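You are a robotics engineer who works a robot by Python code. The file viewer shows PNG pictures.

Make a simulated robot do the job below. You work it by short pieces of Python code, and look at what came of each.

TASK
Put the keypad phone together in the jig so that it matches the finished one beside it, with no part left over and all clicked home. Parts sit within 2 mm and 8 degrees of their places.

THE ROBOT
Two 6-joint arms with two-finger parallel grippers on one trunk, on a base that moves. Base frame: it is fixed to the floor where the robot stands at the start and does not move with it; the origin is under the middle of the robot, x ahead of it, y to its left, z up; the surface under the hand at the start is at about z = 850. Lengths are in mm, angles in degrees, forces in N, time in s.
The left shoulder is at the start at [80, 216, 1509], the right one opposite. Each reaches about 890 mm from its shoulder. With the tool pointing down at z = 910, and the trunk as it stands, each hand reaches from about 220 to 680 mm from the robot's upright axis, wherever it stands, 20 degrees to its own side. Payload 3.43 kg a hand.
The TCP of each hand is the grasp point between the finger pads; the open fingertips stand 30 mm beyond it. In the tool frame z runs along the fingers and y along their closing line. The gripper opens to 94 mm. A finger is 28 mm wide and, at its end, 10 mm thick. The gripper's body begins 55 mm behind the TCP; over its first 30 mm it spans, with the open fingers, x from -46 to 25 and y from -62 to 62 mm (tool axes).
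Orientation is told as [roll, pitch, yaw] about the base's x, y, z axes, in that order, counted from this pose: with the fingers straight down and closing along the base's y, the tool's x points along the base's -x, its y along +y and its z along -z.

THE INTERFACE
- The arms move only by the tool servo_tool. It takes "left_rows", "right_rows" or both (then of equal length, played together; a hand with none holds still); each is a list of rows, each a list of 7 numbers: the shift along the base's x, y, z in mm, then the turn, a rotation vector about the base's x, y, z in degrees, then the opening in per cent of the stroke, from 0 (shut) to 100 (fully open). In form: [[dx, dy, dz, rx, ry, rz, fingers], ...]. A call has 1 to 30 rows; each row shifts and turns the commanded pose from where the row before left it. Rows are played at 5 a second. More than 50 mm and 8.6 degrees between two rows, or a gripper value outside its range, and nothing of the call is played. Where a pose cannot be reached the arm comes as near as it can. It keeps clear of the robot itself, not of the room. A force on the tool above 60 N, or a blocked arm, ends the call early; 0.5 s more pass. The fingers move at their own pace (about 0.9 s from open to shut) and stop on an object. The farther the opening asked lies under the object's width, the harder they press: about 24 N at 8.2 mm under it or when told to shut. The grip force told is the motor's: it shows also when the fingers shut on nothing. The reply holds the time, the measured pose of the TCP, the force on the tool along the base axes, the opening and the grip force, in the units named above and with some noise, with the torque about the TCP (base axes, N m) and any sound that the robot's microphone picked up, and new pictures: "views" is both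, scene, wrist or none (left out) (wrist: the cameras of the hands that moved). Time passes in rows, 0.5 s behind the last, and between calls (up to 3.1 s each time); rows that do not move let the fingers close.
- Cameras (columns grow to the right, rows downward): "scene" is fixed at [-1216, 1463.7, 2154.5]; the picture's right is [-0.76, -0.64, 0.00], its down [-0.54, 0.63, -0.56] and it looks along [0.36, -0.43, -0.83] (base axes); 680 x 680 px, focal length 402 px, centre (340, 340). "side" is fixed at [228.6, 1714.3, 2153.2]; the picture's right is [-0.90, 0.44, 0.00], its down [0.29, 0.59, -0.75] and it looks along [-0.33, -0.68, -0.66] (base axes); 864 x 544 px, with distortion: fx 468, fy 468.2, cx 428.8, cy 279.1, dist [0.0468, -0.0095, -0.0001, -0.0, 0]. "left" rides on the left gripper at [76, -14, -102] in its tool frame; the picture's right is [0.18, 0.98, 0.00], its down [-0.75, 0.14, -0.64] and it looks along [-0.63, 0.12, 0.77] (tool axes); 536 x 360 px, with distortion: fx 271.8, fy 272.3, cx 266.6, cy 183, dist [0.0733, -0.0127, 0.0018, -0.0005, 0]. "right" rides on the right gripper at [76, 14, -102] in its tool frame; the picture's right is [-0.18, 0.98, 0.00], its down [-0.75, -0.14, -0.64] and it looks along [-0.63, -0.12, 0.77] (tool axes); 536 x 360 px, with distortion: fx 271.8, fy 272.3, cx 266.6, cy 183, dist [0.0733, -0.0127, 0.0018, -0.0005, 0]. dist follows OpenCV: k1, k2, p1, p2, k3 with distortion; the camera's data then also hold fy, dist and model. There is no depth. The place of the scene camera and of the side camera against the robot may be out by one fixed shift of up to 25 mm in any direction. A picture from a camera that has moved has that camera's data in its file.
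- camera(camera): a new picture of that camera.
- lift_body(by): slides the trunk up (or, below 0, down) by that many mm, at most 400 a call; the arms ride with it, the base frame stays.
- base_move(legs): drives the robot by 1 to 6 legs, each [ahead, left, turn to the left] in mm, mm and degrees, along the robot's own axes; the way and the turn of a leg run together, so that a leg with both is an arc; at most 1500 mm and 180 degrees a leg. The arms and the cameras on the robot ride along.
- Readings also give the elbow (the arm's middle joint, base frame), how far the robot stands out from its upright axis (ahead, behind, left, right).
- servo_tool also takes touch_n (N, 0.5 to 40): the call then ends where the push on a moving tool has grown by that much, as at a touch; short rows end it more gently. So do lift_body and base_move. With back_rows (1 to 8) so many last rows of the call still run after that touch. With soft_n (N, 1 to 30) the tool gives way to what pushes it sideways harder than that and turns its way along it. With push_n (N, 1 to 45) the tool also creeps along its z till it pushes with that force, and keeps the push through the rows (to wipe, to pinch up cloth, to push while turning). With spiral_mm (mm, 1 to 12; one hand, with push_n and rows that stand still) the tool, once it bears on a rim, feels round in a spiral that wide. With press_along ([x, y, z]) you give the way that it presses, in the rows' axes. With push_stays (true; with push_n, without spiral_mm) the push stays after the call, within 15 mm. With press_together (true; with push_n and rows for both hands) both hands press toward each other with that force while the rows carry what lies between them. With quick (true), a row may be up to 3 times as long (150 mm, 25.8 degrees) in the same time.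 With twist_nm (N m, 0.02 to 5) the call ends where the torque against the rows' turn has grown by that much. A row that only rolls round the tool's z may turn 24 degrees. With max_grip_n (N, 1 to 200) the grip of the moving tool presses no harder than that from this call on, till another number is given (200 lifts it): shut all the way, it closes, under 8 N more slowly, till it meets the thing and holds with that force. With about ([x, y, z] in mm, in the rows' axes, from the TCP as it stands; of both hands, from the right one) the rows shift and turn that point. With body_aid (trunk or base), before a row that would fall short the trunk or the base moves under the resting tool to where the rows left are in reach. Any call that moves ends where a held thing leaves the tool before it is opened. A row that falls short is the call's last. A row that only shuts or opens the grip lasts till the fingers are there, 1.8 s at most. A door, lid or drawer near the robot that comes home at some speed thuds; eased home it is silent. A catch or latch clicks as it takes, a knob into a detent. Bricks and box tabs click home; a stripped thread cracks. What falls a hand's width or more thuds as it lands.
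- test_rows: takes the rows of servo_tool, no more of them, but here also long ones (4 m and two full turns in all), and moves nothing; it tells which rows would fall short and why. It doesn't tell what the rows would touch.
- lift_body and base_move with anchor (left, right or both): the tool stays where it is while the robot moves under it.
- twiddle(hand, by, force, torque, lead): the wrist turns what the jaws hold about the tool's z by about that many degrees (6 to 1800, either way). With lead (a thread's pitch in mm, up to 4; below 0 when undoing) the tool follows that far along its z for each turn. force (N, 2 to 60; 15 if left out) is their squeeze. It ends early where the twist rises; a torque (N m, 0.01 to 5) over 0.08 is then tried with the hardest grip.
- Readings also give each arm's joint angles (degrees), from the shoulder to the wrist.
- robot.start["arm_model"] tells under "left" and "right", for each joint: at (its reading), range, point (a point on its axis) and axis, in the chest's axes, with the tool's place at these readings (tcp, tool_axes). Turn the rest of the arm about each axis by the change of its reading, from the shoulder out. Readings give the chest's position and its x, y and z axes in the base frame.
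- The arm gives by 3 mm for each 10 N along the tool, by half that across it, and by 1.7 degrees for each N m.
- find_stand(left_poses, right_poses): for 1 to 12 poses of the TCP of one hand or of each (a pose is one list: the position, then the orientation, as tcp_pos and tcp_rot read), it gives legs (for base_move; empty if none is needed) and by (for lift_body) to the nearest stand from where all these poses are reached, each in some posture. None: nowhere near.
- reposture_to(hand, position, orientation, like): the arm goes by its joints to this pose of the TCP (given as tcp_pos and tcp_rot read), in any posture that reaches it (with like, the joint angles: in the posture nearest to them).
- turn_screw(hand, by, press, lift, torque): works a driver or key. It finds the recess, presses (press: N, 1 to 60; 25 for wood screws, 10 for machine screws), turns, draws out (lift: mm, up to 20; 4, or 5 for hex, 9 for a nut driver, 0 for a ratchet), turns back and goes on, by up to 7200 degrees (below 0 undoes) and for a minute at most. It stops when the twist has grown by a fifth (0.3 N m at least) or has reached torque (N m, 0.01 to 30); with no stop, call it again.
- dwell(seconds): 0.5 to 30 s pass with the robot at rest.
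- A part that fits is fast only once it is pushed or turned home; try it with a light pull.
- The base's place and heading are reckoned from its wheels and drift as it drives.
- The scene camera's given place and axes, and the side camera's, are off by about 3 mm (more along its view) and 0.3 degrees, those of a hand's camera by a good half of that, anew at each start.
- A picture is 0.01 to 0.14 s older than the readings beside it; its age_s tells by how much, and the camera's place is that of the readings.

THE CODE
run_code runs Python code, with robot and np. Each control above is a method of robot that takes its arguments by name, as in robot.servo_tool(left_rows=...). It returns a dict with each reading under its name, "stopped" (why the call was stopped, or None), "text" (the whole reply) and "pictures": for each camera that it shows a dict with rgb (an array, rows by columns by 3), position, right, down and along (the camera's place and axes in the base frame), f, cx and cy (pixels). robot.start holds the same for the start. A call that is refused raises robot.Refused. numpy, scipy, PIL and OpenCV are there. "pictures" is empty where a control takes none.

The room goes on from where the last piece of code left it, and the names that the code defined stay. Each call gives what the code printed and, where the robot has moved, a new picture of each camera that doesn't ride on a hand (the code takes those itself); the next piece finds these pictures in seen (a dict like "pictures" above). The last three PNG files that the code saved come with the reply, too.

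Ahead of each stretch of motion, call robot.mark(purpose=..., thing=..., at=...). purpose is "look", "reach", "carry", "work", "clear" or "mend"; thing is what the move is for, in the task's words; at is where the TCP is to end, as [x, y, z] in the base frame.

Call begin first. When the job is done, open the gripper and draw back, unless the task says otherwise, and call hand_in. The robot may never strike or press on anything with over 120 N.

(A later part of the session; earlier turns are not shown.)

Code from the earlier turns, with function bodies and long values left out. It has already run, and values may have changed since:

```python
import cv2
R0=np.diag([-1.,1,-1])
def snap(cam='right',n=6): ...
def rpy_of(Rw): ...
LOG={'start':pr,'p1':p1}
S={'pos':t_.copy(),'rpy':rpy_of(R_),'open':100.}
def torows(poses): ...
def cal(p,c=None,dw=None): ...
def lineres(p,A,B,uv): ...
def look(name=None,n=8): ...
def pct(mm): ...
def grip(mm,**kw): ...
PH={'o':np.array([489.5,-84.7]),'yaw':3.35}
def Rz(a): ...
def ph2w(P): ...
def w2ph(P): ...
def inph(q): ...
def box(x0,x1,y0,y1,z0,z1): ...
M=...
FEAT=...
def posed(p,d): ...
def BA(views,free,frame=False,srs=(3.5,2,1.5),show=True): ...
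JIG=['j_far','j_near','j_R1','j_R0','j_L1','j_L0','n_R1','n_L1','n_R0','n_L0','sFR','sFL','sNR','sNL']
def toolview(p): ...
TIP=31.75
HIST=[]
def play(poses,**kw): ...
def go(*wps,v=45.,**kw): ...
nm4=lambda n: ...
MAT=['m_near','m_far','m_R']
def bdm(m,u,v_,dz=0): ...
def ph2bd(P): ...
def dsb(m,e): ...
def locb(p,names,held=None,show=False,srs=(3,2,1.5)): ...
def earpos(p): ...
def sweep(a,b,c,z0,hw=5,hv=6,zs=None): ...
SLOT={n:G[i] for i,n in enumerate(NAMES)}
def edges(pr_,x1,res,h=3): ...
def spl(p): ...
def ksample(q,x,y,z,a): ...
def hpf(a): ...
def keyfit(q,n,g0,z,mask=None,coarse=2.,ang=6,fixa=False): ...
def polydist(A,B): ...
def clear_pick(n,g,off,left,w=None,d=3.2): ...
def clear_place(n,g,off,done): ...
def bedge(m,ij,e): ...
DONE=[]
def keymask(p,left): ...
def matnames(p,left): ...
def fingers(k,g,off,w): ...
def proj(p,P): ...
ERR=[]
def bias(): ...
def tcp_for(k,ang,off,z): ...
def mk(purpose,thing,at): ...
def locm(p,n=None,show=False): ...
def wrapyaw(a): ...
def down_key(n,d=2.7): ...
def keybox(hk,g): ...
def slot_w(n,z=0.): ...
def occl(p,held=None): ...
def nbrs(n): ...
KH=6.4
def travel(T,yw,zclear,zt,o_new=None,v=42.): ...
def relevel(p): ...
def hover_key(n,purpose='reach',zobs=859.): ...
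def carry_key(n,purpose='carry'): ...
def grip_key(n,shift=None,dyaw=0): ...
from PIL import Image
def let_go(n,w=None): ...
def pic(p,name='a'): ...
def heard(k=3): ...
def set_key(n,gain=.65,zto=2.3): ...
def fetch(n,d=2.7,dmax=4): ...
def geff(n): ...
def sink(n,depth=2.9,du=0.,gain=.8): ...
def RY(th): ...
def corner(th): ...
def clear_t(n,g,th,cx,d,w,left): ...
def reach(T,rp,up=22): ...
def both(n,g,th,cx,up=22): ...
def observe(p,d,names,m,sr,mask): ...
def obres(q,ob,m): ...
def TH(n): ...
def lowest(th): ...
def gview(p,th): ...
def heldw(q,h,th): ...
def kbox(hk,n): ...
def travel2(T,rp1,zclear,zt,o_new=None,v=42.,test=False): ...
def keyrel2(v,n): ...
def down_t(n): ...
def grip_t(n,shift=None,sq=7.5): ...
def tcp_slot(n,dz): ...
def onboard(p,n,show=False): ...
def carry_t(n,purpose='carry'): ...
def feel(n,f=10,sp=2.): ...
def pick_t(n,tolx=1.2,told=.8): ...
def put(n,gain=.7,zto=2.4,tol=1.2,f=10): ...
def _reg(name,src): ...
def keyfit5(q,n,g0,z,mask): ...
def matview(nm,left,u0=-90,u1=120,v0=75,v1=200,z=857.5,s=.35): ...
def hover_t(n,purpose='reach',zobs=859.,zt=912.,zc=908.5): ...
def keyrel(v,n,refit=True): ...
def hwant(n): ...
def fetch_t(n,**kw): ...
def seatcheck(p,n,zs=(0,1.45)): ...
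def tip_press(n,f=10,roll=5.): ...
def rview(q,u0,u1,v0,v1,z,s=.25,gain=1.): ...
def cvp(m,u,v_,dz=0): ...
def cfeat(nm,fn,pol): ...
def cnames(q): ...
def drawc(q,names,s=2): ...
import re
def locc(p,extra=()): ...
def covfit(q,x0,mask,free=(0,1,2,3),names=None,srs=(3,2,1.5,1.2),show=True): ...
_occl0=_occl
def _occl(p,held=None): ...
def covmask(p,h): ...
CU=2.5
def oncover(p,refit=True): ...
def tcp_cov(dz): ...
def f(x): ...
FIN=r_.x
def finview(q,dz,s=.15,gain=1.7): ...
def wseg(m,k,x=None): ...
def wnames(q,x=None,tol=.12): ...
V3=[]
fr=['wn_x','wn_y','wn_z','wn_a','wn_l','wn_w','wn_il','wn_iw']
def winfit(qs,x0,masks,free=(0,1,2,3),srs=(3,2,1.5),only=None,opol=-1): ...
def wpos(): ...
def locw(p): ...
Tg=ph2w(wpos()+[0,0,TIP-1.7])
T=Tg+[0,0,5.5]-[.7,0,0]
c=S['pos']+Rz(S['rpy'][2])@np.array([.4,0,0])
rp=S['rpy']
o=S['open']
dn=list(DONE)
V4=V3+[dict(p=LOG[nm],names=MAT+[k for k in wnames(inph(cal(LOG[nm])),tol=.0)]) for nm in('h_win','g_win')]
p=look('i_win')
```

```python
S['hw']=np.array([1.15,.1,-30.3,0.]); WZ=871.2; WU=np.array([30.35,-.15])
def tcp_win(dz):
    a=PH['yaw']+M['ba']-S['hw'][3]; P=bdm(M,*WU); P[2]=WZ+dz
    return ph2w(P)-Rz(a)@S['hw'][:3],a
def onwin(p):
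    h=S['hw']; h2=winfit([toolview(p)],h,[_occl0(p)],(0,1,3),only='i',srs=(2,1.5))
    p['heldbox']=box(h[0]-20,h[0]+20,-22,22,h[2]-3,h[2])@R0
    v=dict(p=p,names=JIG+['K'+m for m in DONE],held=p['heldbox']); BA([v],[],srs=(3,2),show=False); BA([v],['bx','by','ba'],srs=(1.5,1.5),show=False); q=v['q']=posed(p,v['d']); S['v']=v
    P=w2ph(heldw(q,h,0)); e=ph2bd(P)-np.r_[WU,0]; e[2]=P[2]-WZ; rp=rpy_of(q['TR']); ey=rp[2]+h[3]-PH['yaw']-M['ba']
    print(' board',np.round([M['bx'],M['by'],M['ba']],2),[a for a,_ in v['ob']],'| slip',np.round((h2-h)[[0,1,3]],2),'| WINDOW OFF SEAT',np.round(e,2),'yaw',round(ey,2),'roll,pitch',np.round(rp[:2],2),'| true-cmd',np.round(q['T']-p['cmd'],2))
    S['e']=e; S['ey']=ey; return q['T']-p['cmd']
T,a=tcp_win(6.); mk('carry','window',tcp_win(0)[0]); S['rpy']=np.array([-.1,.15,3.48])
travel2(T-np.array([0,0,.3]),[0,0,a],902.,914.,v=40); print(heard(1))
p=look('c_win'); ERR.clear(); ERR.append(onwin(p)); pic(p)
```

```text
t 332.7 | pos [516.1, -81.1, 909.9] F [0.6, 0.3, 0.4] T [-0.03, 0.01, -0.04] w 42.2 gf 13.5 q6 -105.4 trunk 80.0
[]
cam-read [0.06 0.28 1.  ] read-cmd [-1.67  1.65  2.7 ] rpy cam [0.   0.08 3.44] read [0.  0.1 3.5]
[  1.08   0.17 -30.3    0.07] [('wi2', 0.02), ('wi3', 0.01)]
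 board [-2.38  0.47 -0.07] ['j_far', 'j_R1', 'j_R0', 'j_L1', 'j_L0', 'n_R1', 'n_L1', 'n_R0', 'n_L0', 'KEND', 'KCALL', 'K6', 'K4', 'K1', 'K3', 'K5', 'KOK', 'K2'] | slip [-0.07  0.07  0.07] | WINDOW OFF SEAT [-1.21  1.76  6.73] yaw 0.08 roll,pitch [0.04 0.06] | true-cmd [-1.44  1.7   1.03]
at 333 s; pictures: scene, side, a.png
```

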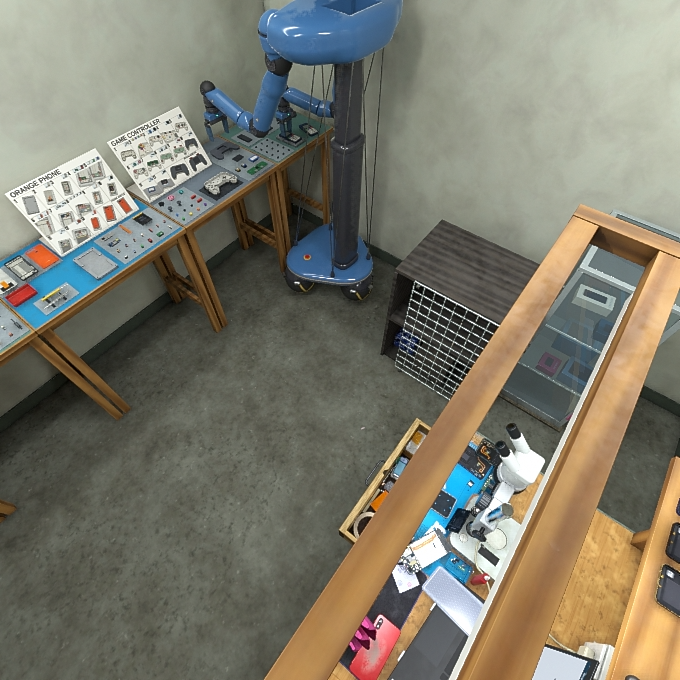

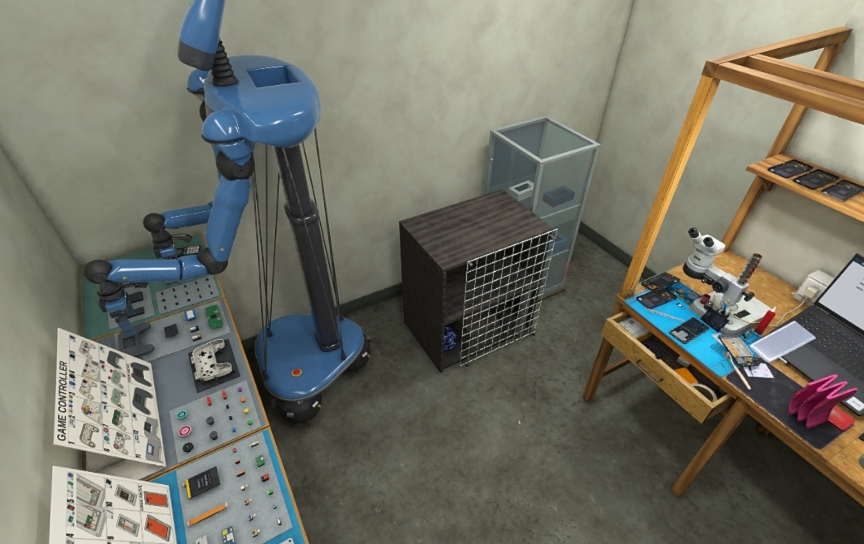

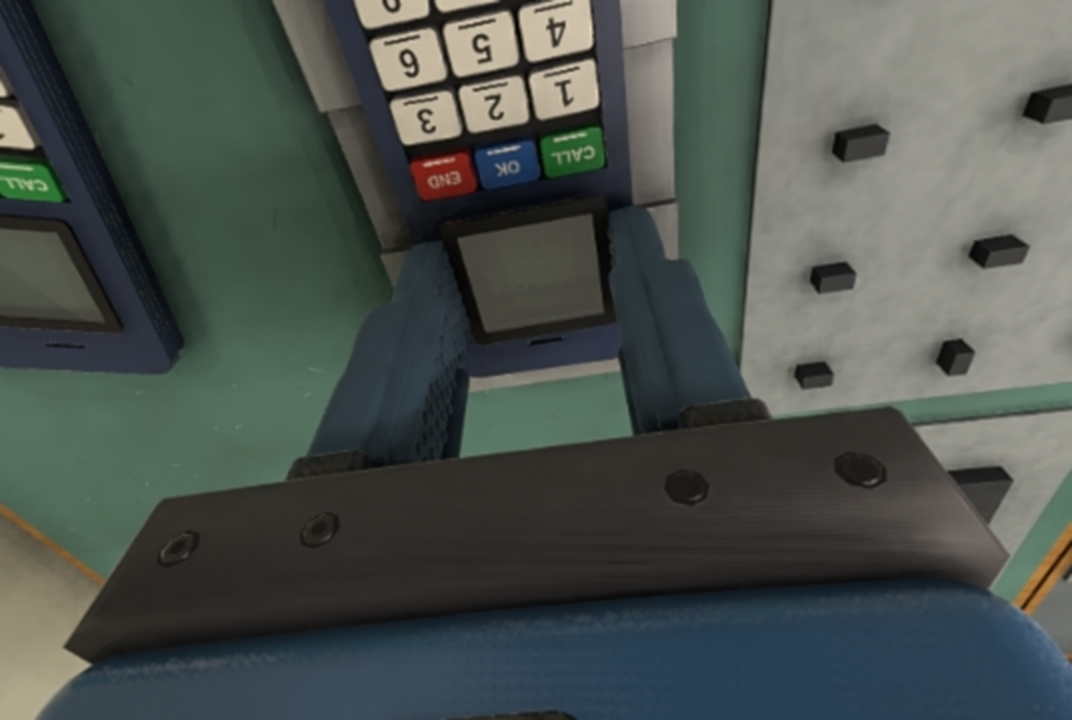

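```python
e=S['e']; c=S['pos']+Rz(PH['yaw'])@np.r_[-e[:2]*.8,0]; rp=S['rpy']; o=S['open']; dz=e[2]-2.4
r=play([(c-[0,0,dz*f_],rp,o) for f_ in (.15,.6,1.)],touch_n=3.); print(heard(1))
p=look('s_win'); ERR.append(onwin(p)); pic(p)
```

```text
t 333.7 | pos [516.5, -83.2, 902.1] F [0.0, 0.4, 0.3] T [0.01, 0.0, 0.0] w 42.2 gf 13.6 q6 -104.1 trunk 80.0
[]
cam-read [ 1.16 -1.24  2.3 ] read-cmd [-2.31  0.89 -0.77] rpy cam [ 0.14 -0.33  3.43] read [ 0.2 -0.2  3.5]
[  1.07   0.14 -30.3    0.06] [('wi2', 0.01), ('wi3', 0.01)]
 board [-2.32  0.48 -0.09] ['j_far', 'j_R0', 'j_L1', 'j_L0', 'n_L1', 'n_R0', 'n_L0', 'KEND', 'KCALL', 'K6', 'K1', 'K3', 'K5', 'KOK', 'K2'] | slip [-0.08  0.04  0.06] | WINDOW OFF SEAT [ 0.06 -1.07  1.56] yaw 0.08 roll,pitch [ 0.15 -0.33] | true-cmd [-1.19  0.23  0.18]
at 334 s; pictures: scene, side, a.png
```

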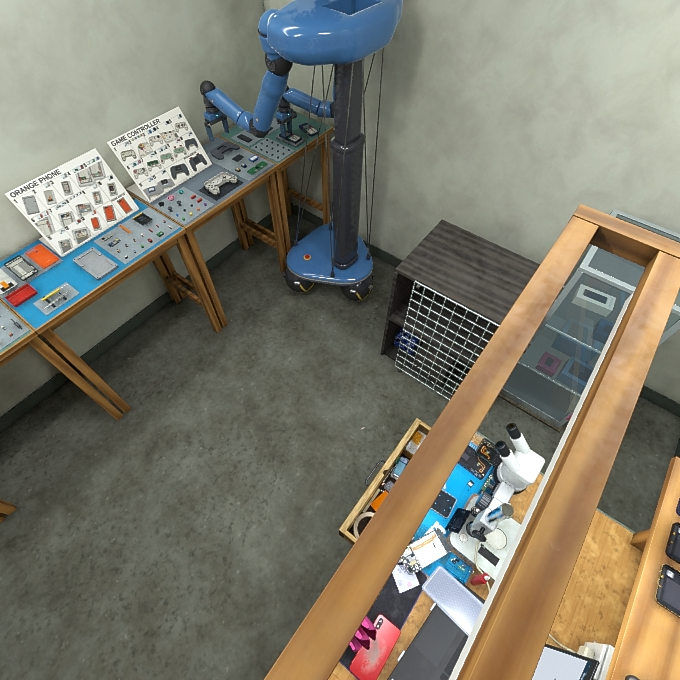

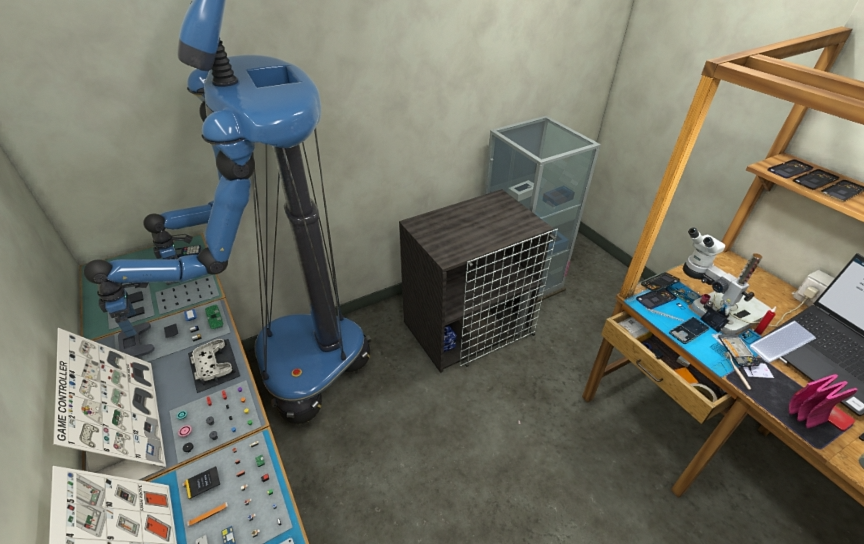

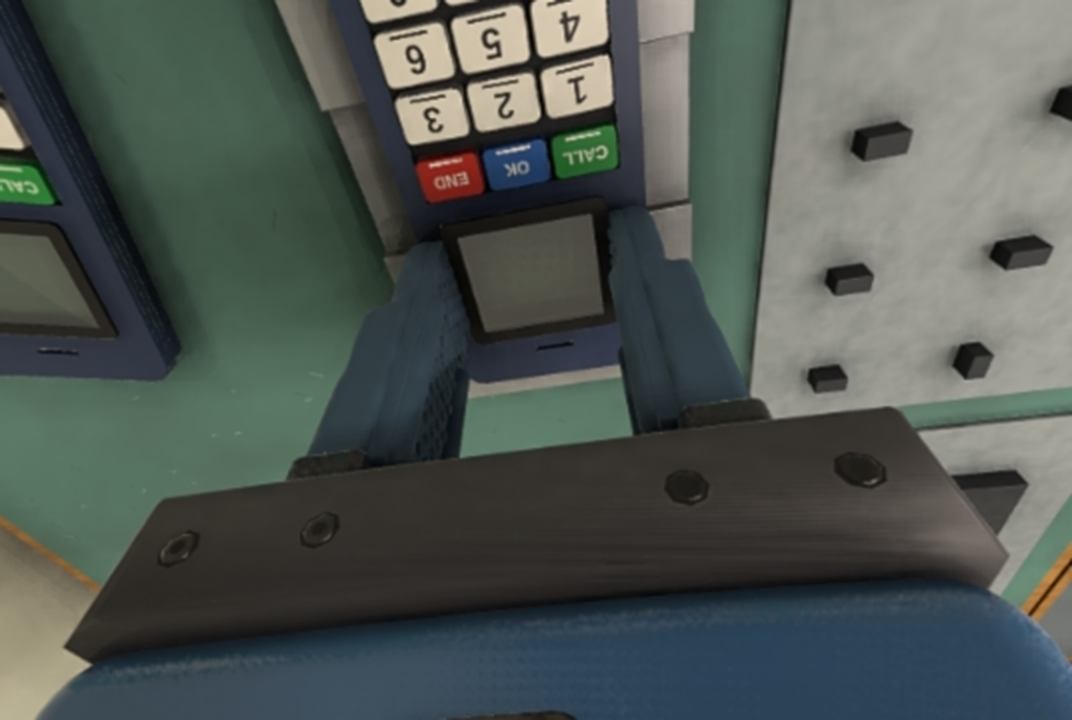

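```python
mk('work','window',tcp_win(0)[0])
c=S['pos']+Rz(PH['yaw'])@np.array([0,.65,0]); rp=S['rpy']; o=S['open']
r=play([(c-[0,0,z],rp,o) for z in (0.,1.,2.2,3.6,5.2,6.8,8.)],touch_n=12.); print(heard(1))
p=look('f_win'); onwin(p); pic(p)
```

```text
t 335.6 | pos [519.2, -82.6, 902.1] F [-0.4, -0.6, 1.0] T [-0.01, 0.01, 0.03] w 42.2 gf 14.0 q6 -104.1 trunk 80.0
   >> stopped in row 7 (right hand): the force on the tool changed by as much as was asked; the commanded pose now lies on the row's line, as far along as the tool got
[]
cam-read [-2.39 -1.09  0.85] read-cmd [0.43 0.84 0.  ] rpy cam [-0.05 -0.11  3.51] read [-0.1 -0.1  3.4]
[  1.08   0.14 -30.3    0.05] [('wi2', -0.0), ('wi3', 0.01)]
 board [-2.44  0.49 -0.08] ['j_far', 'j_R0', 'j_L1', 'j_L0', 'n_L1', 'n_R0', 'n_L0', 'KEND', 'KCALL', 'K6', 'K1', 'K3', 'K5', 'KOK', 'K2'] | slip [-0.07  0.04  0.05] | WINDOW OFF SEAT [ 0.27 -0.63  0.6 ] yaw 0.14 roll,pitch [-0.05 -0.15] | true-cmd [-1.    0.16  0.  ]
at 336 s; pictures: scene, side, a.png
```

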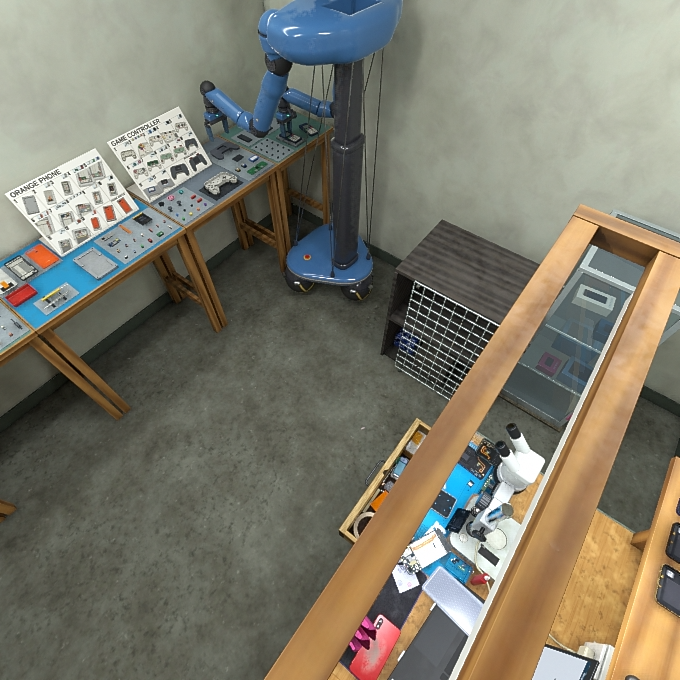

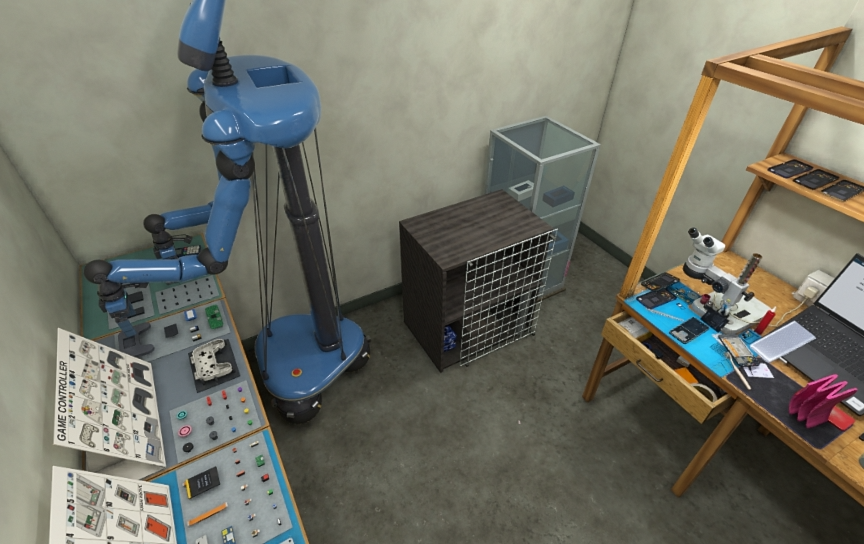

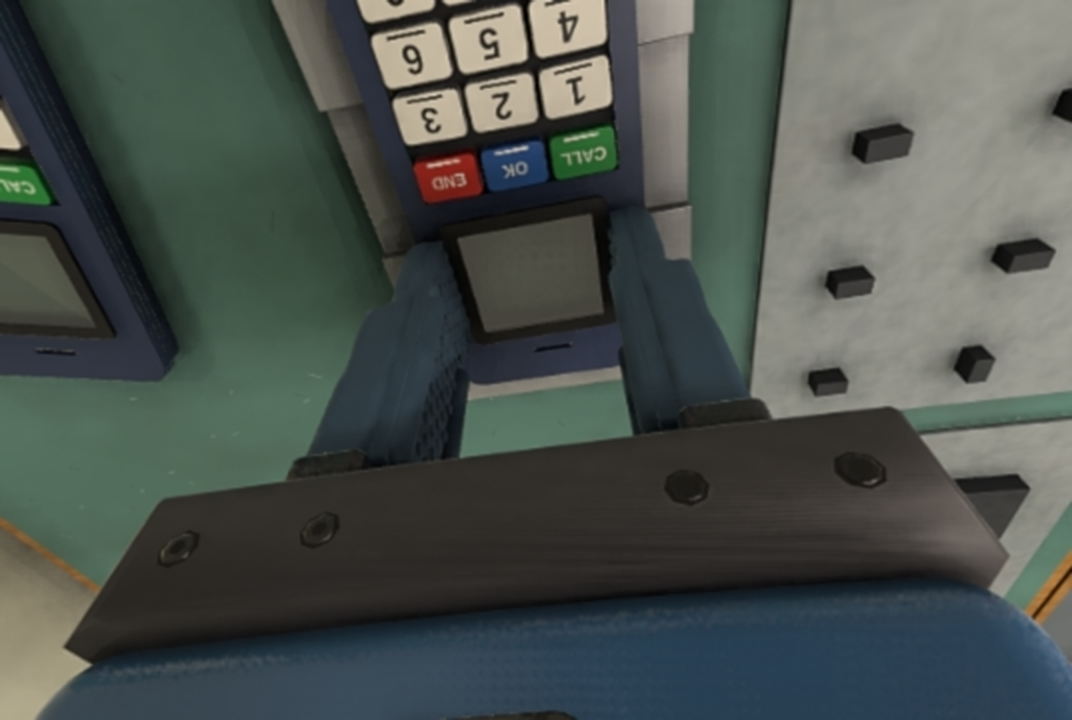

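```python
play([(S['pos'],S['rpy'],pct(47))]); print(heard(1))
def wincheck(p):
    p['heldbox']=None
    v=dict(p=p,names=JIG+['K'+m for m in DONE],held=None); BA([v],[],srs=(3,2),show=False); BA([v],['bx','by','ba'],srs=(1.5,1.5),show=False); q=v['q']=posed(p,v['d']); S['v']=v
    P=bdm(M,*WU); P[2]=WZ; x=winfit([inph(q)],np.r_[P,M['ba']],[_occl0(p)],(0,1,3),only='i',srs=(3,2,1.5))
    print(' window on board (if at seat height)',np.round(ph2bd(x[:3])[:2],2),'yaw',round(x[3]-M['ba'],2),'| tool from window',np.round(w2ph(q['T'])[:2]-x[:2],2),'tip z',round(q['T'][2]-TIP,2)); S['xw']=x; return x
p=look('d_win'); wincheck(p); pic(p)
```

```text
t 336.4 | pos [519.2, -82.6, 902.1] F [-0.3, -0.2, 0.1] T [0.02, 0.05, -0.01] w 47.3 gf 0.1 q6 -104.0 trunk 80.0
[]
cam-read [-2.41 -1.13  0.88] read-cmd [0.43 0.84 0.  ] rpy cam [-0.01 -0.21  3.5 ] read [ 0.  -0.2  3.4]
[ 2.787e+01  2.900e-01  8.712e+02 -5.000e-02] [('wi2', -0.0), ('wi3', 0.01)]
 window on board (if at seat height) [30.27 -0.12] yaw 0.04 | tool from window [-0.89 -0.73] tip z 870.42
at 336 s; pictures: scene, side, a.png
```

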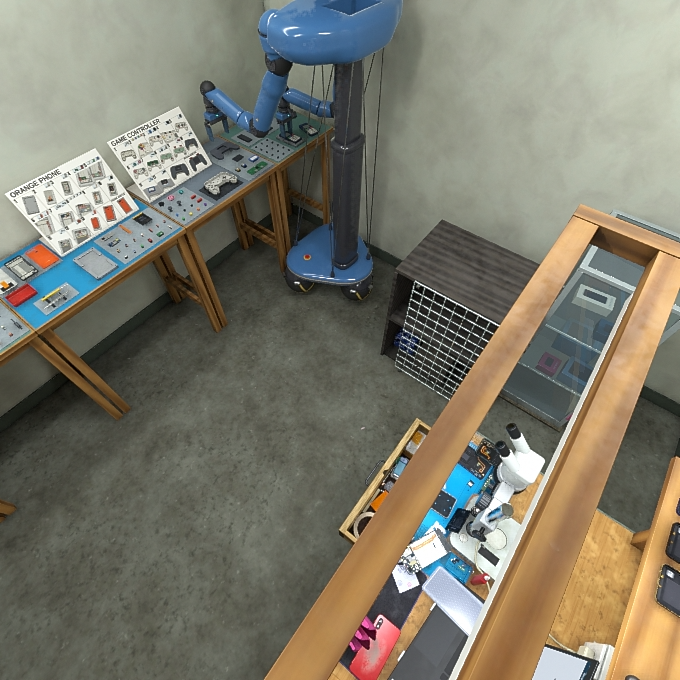

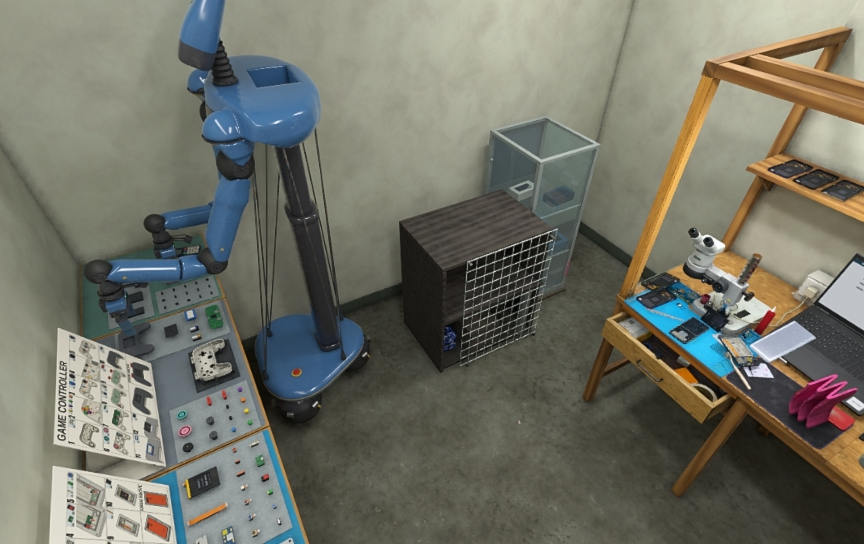

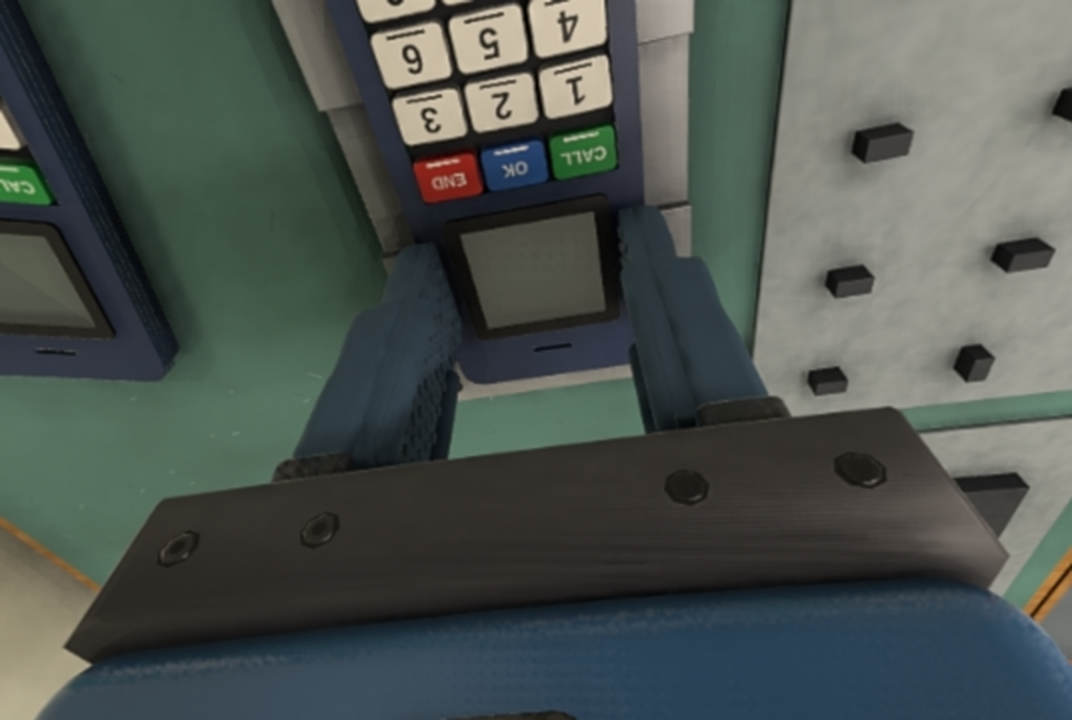

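```python
c=S['pos'].copy(); rp=S['rpy']; o=S['open']; d=Rz(PH['yaw'])@np.array([.7,.6,0]); o2=pct(34)
ps=[(c+[0,0,3.3],rp,o),(c+d*.5+[0,0,3.8],rp,o2),(c+d+[0,0,3.8],rp,o2),(c+d+[0,0,3.],rp,o2)]+[(c+d+[0,0,z],rp,o2) for z in (1.4,-.4,-2.4,-4.4,-6.2,-7.8)]
r=play(ps,touch_n=17); print(heard(1))
p=look('t_win'); pic(p)
```

```text
t 339.5 | pos [519.8, -82.3, 905.0] F [1.0, 0.2, 1.2] T [0.01, 0.04, -0.02] w 34.3 gf 0.1 q6 -104.3 trunk 80.0
   >> heard: snap | stopped in row 10 (right hand): the force on the tool changed by as much as was asked; the commanded pose now lies on the row's line, as far along as the tool got
['heard: snap']
cam-read [-1.28  0.54  0.82] read-cmd [0.36 0.5  0.  ] rpy cam [-0.07 -0.23  3.41] read [ 0.  -0.1  3.4]
at 339 s; pictures: scene, side, a.png
```

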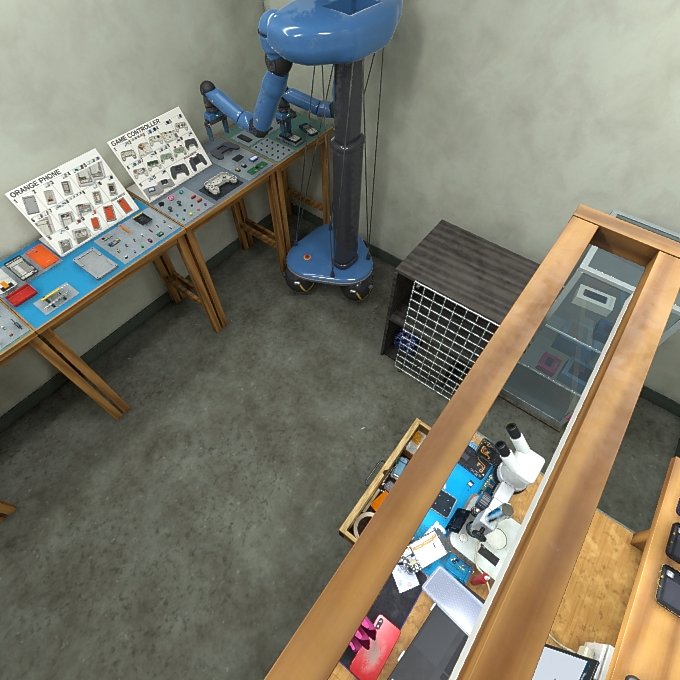

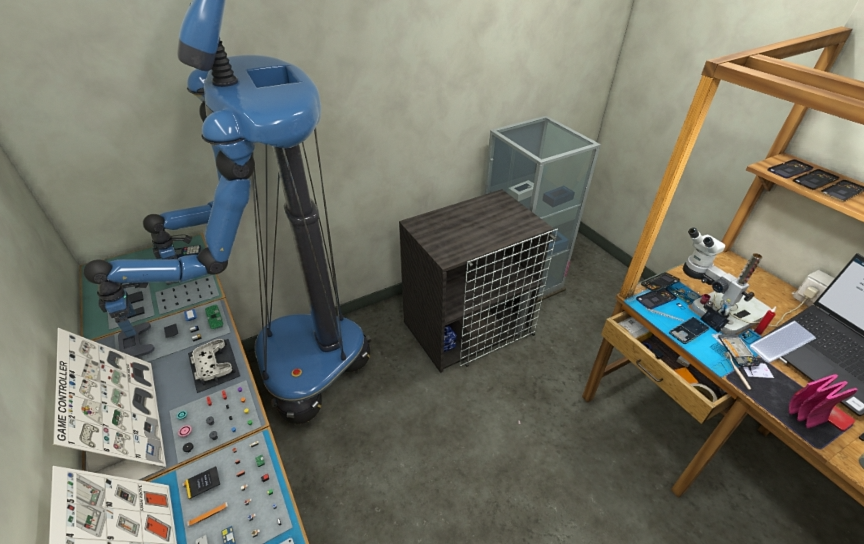

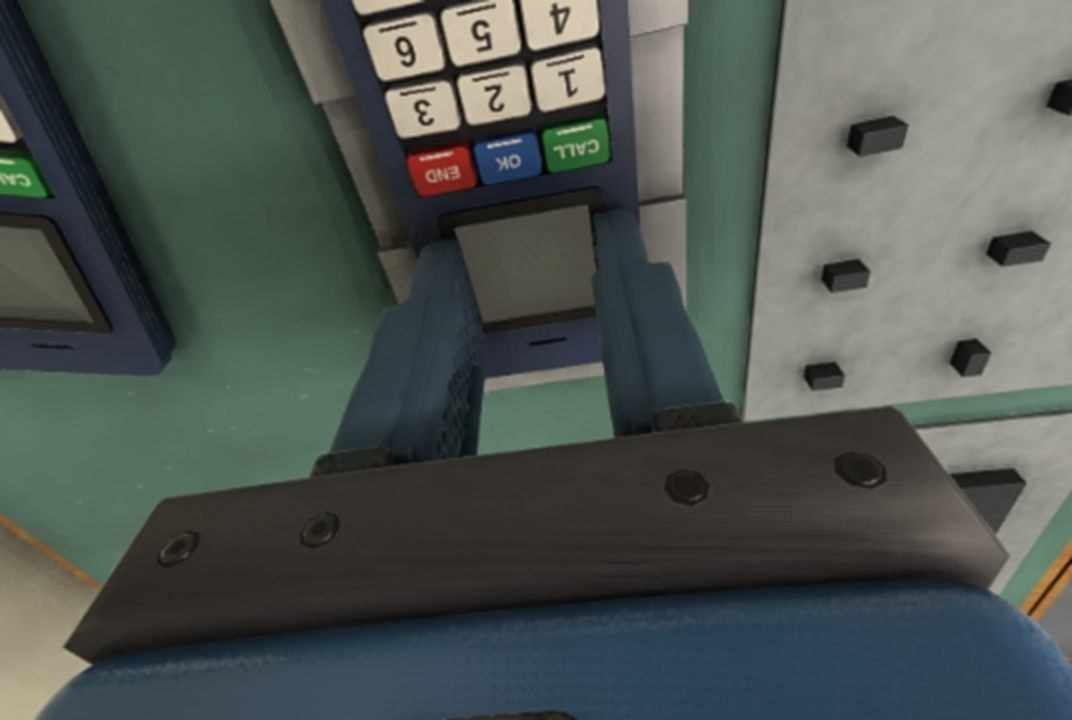

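```python
c=S['pos'].copy(); rp=S['rpy']; o=S['open']
for T in ([478,-92,950],[480,-92,945],[482,-92,940]):
    T=np.array(T,float); ps=[(c+[0,0,4],rp,o),(c+[0,0,14],rp,o),(c+[-4,-1,26],rp,100),((c+[-4,-1,26])*.45+T*.55+[0,0,2],rp,100),(T+[4,1,-1],rp,100),(T,rp,100)]
    t=robot.test_rows(right_rows=torows(ps))['text']; print(T,t[:150])
    if 'every row is in reach' in t: break
mk('clear','keypad phone',T)
r=play(ps); print(heard(1))
p=look('end'); pic(p)
```

```text
[478. -92. 950.] every row is in reach
t 341.1 | pos [476.1, -92.5, 947.2] F [-0.1, 0.3, 0.5] T [0.0, -0.01, -0.01] w 93.7 gf 0.0 q6 -112.5 trunk 80.0
[]
cam-read [-0.43  0.52  0.88] read-cmd [-1.9 -0.5 -2.8] rpy cam [-0.14 -0.26  3.41] read [ 0.1 -0.3  3.3]
at 341 s; pictures: scene, side, a.png
```

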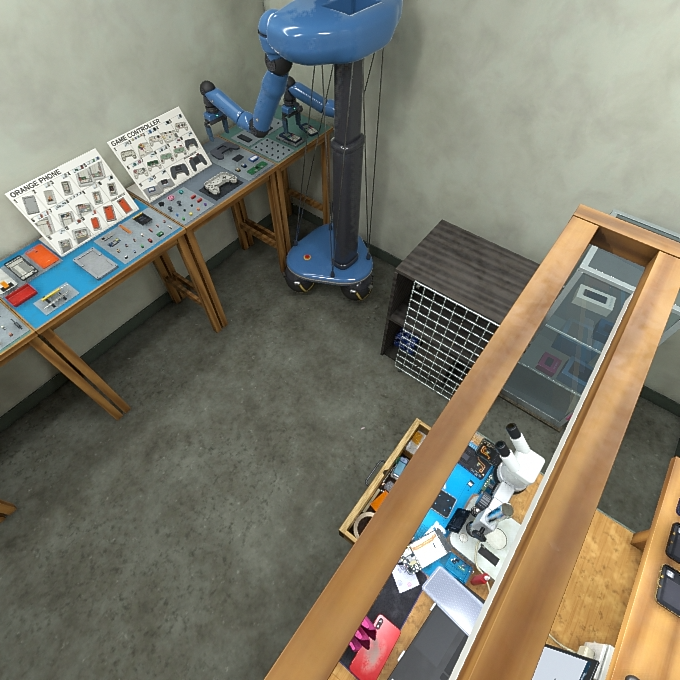

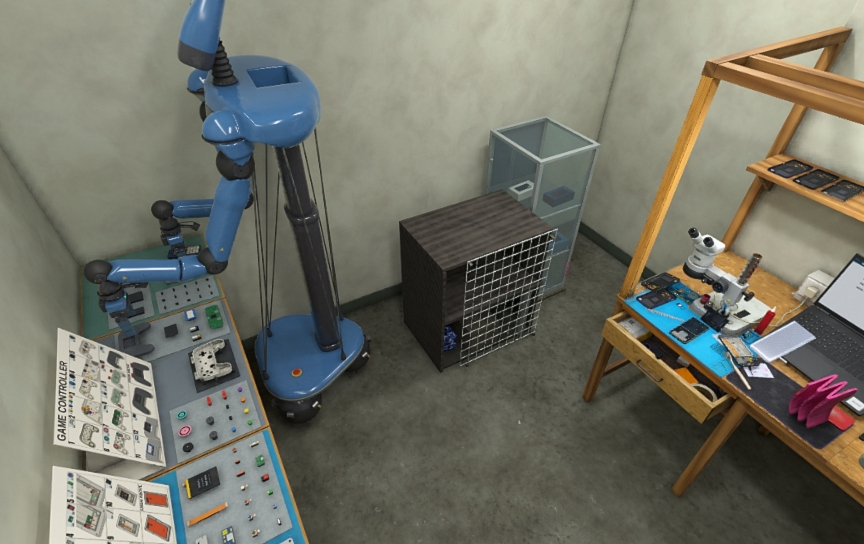

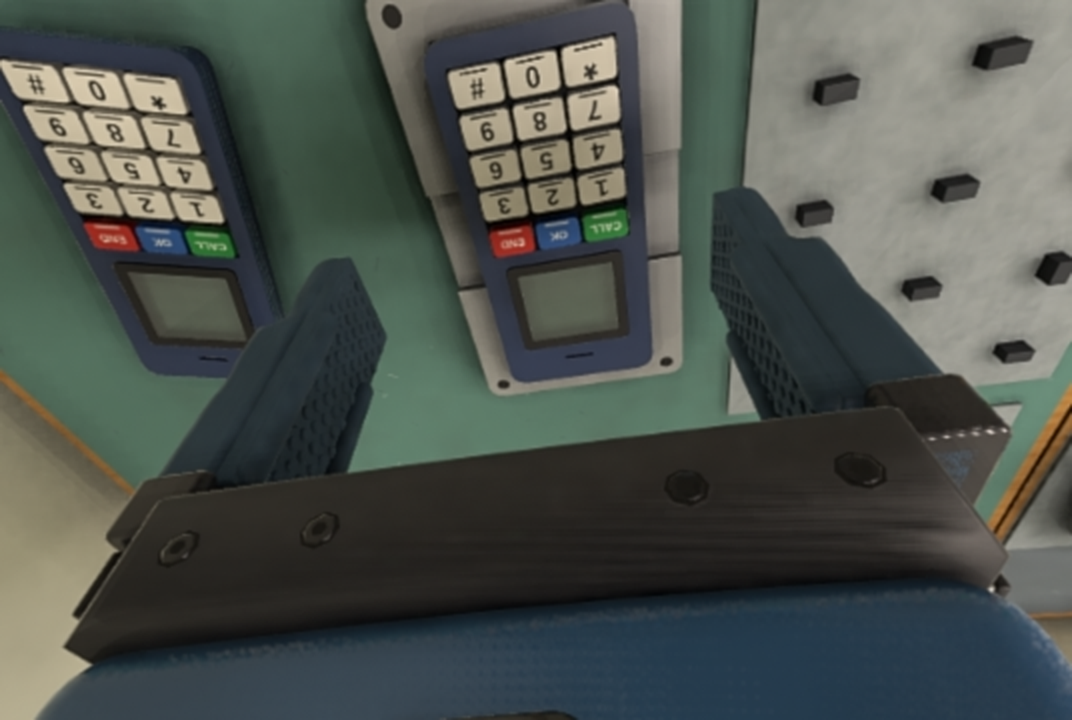

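```python
x=wincheck(p); q=inph(S['v']['q']); mk_=_occl0(p); out={}
for n in SLOT:
    c=bdm(M,*SLOT[n],KH); k2,s_=keyfit(q,n,np.r_[c[:2],M['ba']],c[2],mk_,coarse=1.,ang=0)
    out[n]=(np.round(ph2bd(k2[:3])[:2]-SLOT[n],2).tolist(),round(float(k2[3]-M['ba']),1),s_)
print(out)
P=bdm(M,CU,0); P[2]=870.; xc=covfit(q,np.r_[P,M['ba'],0,0],mk_,(0,1,3),names=['cL','cR','cF','cN']); print('cover on board',np.round(ph2bd(xc[:3])[:2],2))
def pv(q,O,a,z,s=.2):
    U,V=np.meshgrid(np.arange(-70,75,s),np.arange(38,-38,-s)); P=np.stack([U.ravel(),V.ravel(),np.zeros(U.size)],1)@Rz(a).T+np.r_[O[:2],z]
    uv=proj(q,P).astype(np.float32); return np.rot90(np.clip(cv2.remap(q['rgb'],uv[:,0].reshape(U.shape),uv[:,1].reshape(U.shape),cv2.INTER_CUBIC)*1.2,0,255).astype(np.uint8))
Image.fromarray(np.hstack([pv(q,bdm(M,0,0),M['ba'],871.6),pv(q,FIN,FIN[3],FIN[2]-.4)])).save('/tmp/a.png')
ims=[rview(inph(cal(LOG[nm])),-110,310,-150,230,852,.6,1.2) for nm in('c_2','g_cov','i_win','end')]
Image.fromarray(np.vstack([np.hstack(ims[:2]),np.hstack(ims[2:])])).save('/tmp/b.png')
print([re.search(r'heard: [^\n]*',t).group(0) for t in HIST if 'heard' in t].count('heard: snap'),[ (re.search(r't: ([\d.]+)',t).group(1),re.search(r'heard: [^\n]*',t).group(0)) for t in HIST if 'heard' in t and 'snap' not in re.search(r'heard: [^\n]*',t).group(0)])
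```

```text
[ 2.784e+01 -7.000e-02  8.712e+02 -3.400e-01] [('wi2', -0.01), ('wi3', 0.01)]
 window on board (if at seat height) [30.28 -0.13] yaw -0.3 | tool from window [-42.46  -6.42] tip z 915.36
{'CALL': ([-0.05, 0.04], -1.3, 0.97), 'OK': ([0.0, 0.05], -1.0, 0.98), 'END': ([-0.03, 0.05], -0.6, 0.97), '1': ([-0.03, 0.01], 2.0, 0.97), '2': ([0.03, 0.08], 0.1, 0.98), '3': ([0.04, 0.02], 0.6, 0.97), '4': ([-0.07, 0.01], 0.7, 0.98), '5': ([-0.04, 0.05], 0.3, 0.96), '6': ([0.03, -0.0], 1.0, 0.98), '7': ([0.0, 0.02], 0.0, 0.97), '8': ([0.08, -0.03], -1.1, 0.98), '9': ([0.04, -0.03], 0.4, 0.98), '*': ([-0.05, -0.01], 0.5, 0.98), '0': ([-0.04, -0.06], 0.9, 0.97), '#': ([0.06, -0.05], -0.4, 0.96)}
[ 7.0e-02 -3.7e-01  8.7e+02 -9.0e-02  0.0e+00  0.0e+00] [('cL', -0.35), ('cR', -0.23), ('cF', -0.01)]
cover on board [ 2.51 -0.45]
21 [('90.8', 'heard: pop')]
at 341 s; pictures: a.png, b.png
```

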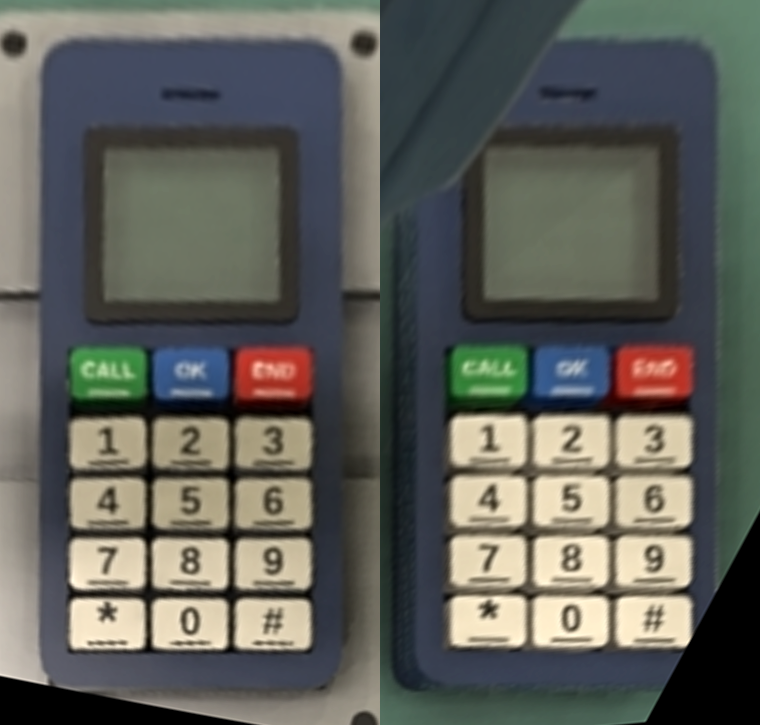

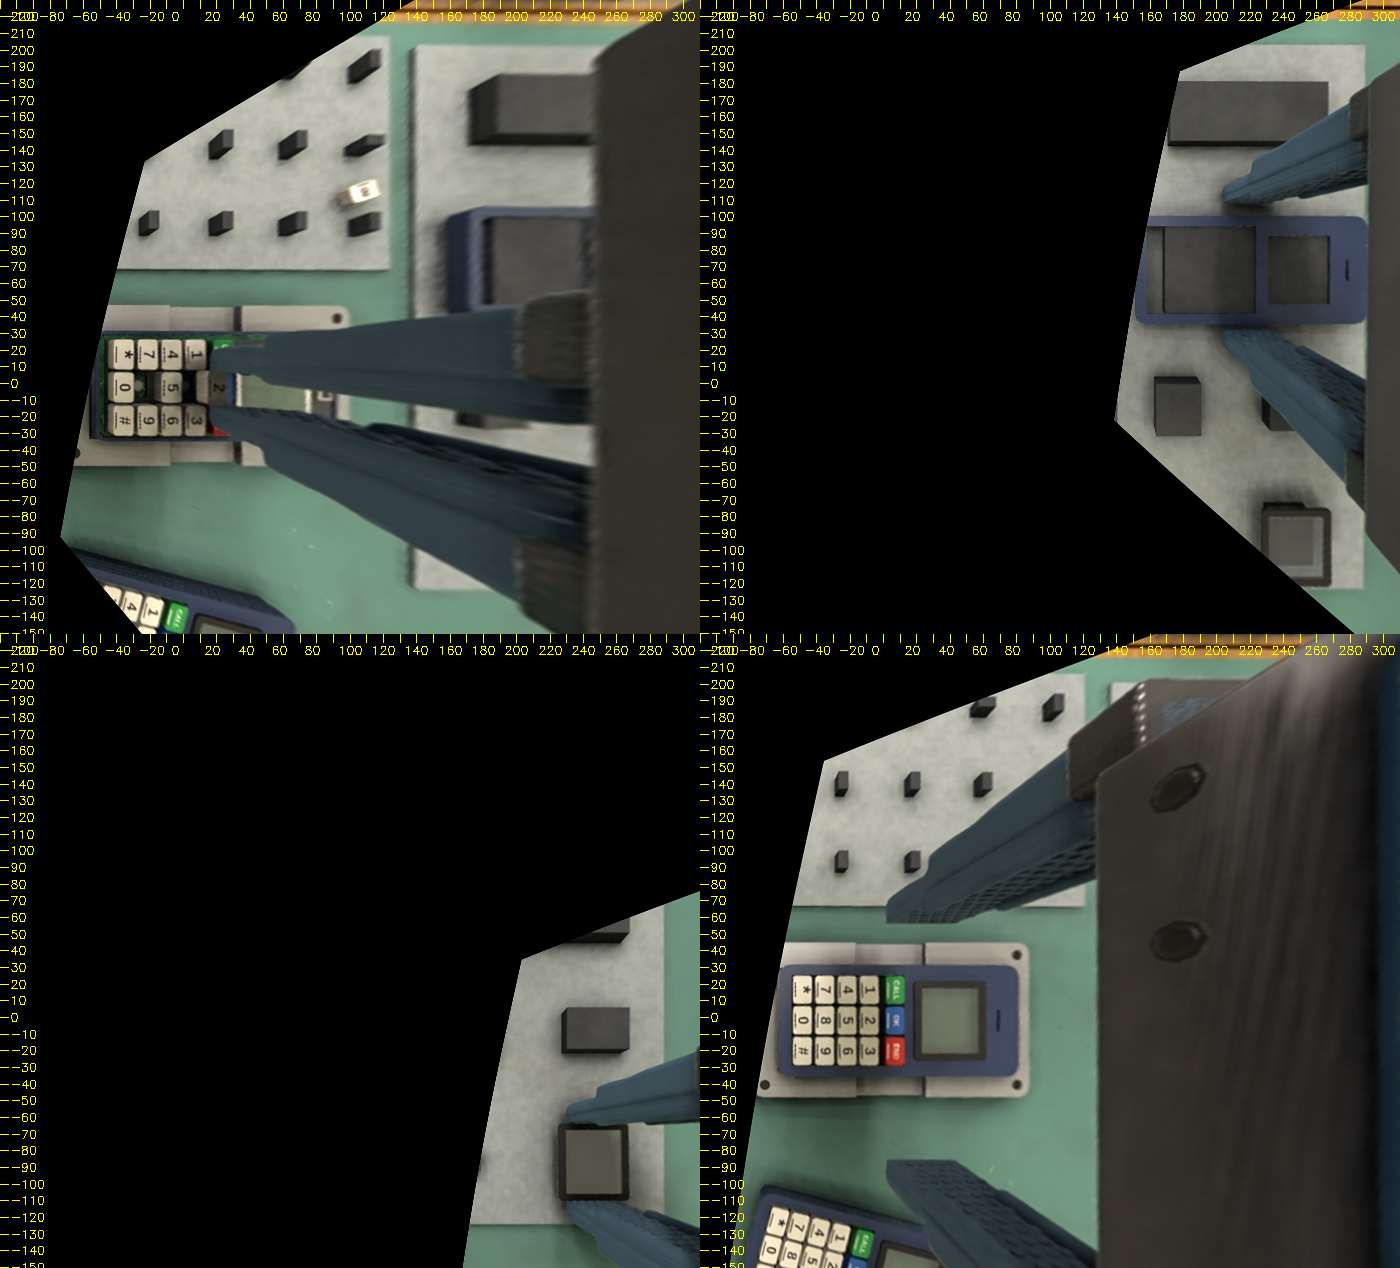

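```python
mk('clear','keypad phone',np.array([476.,-92.,1022.]))
r=robot.lift_body(by=75); print(r['stopped'],r['right_tcp_pos'],r['left_tcp_pos'],r['right_gripper_width'],'heard' in r['text'])
pe=snap('right',4); pic(pe)
```

```text
None [476.9, -91.3, 1023.3] [656.7, 278.5, 1066.8] 93.7 False
at 343 s; pictures: scene, side, a.png
```

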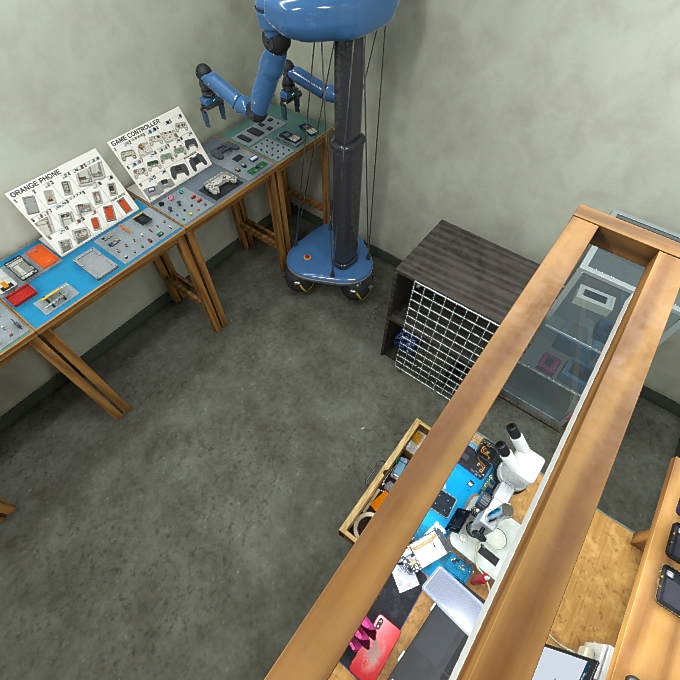

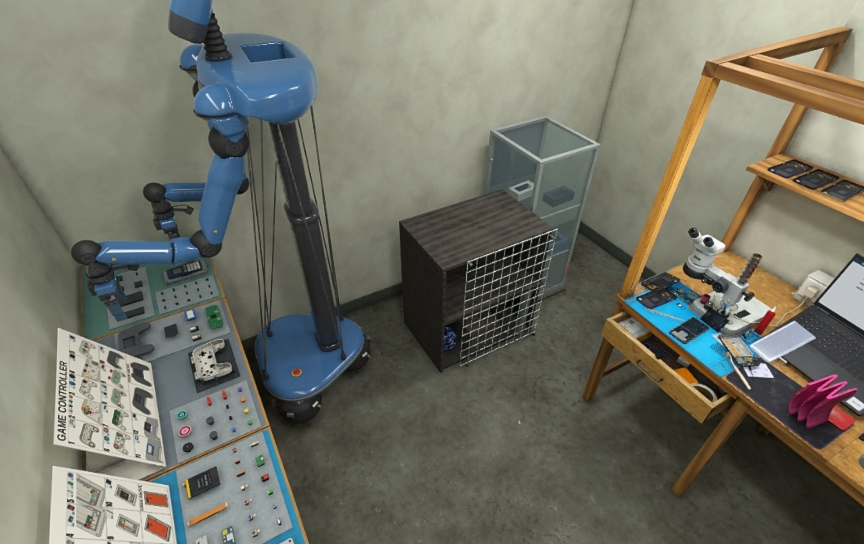

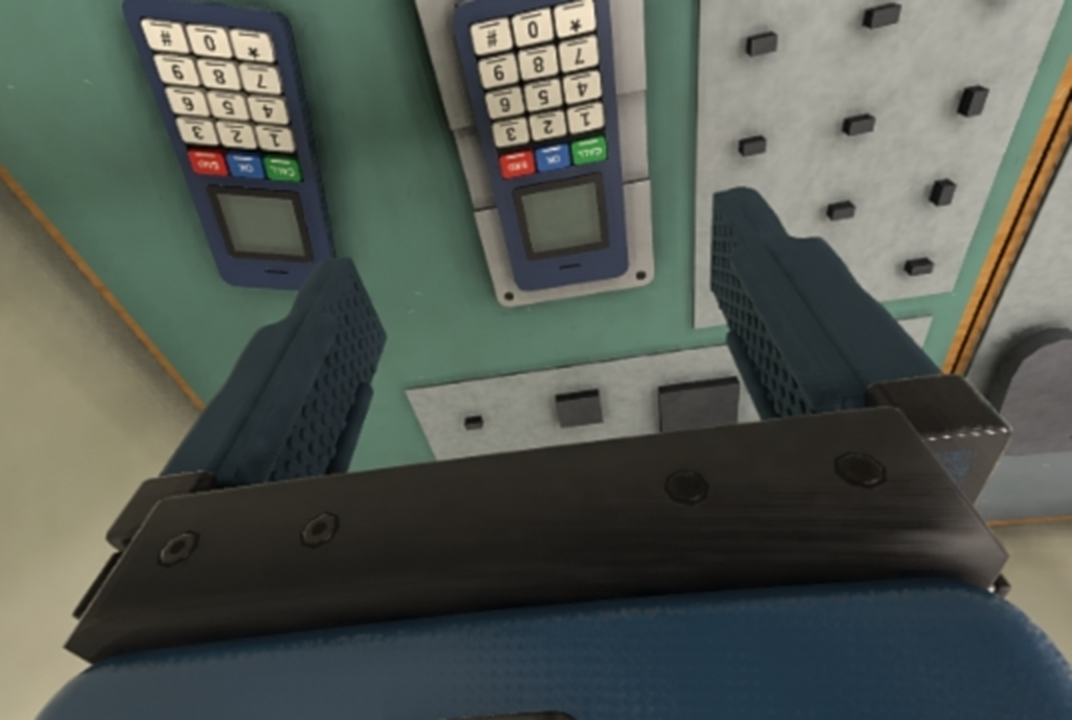

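Request:
hand_in()

```text
Handed in.
```

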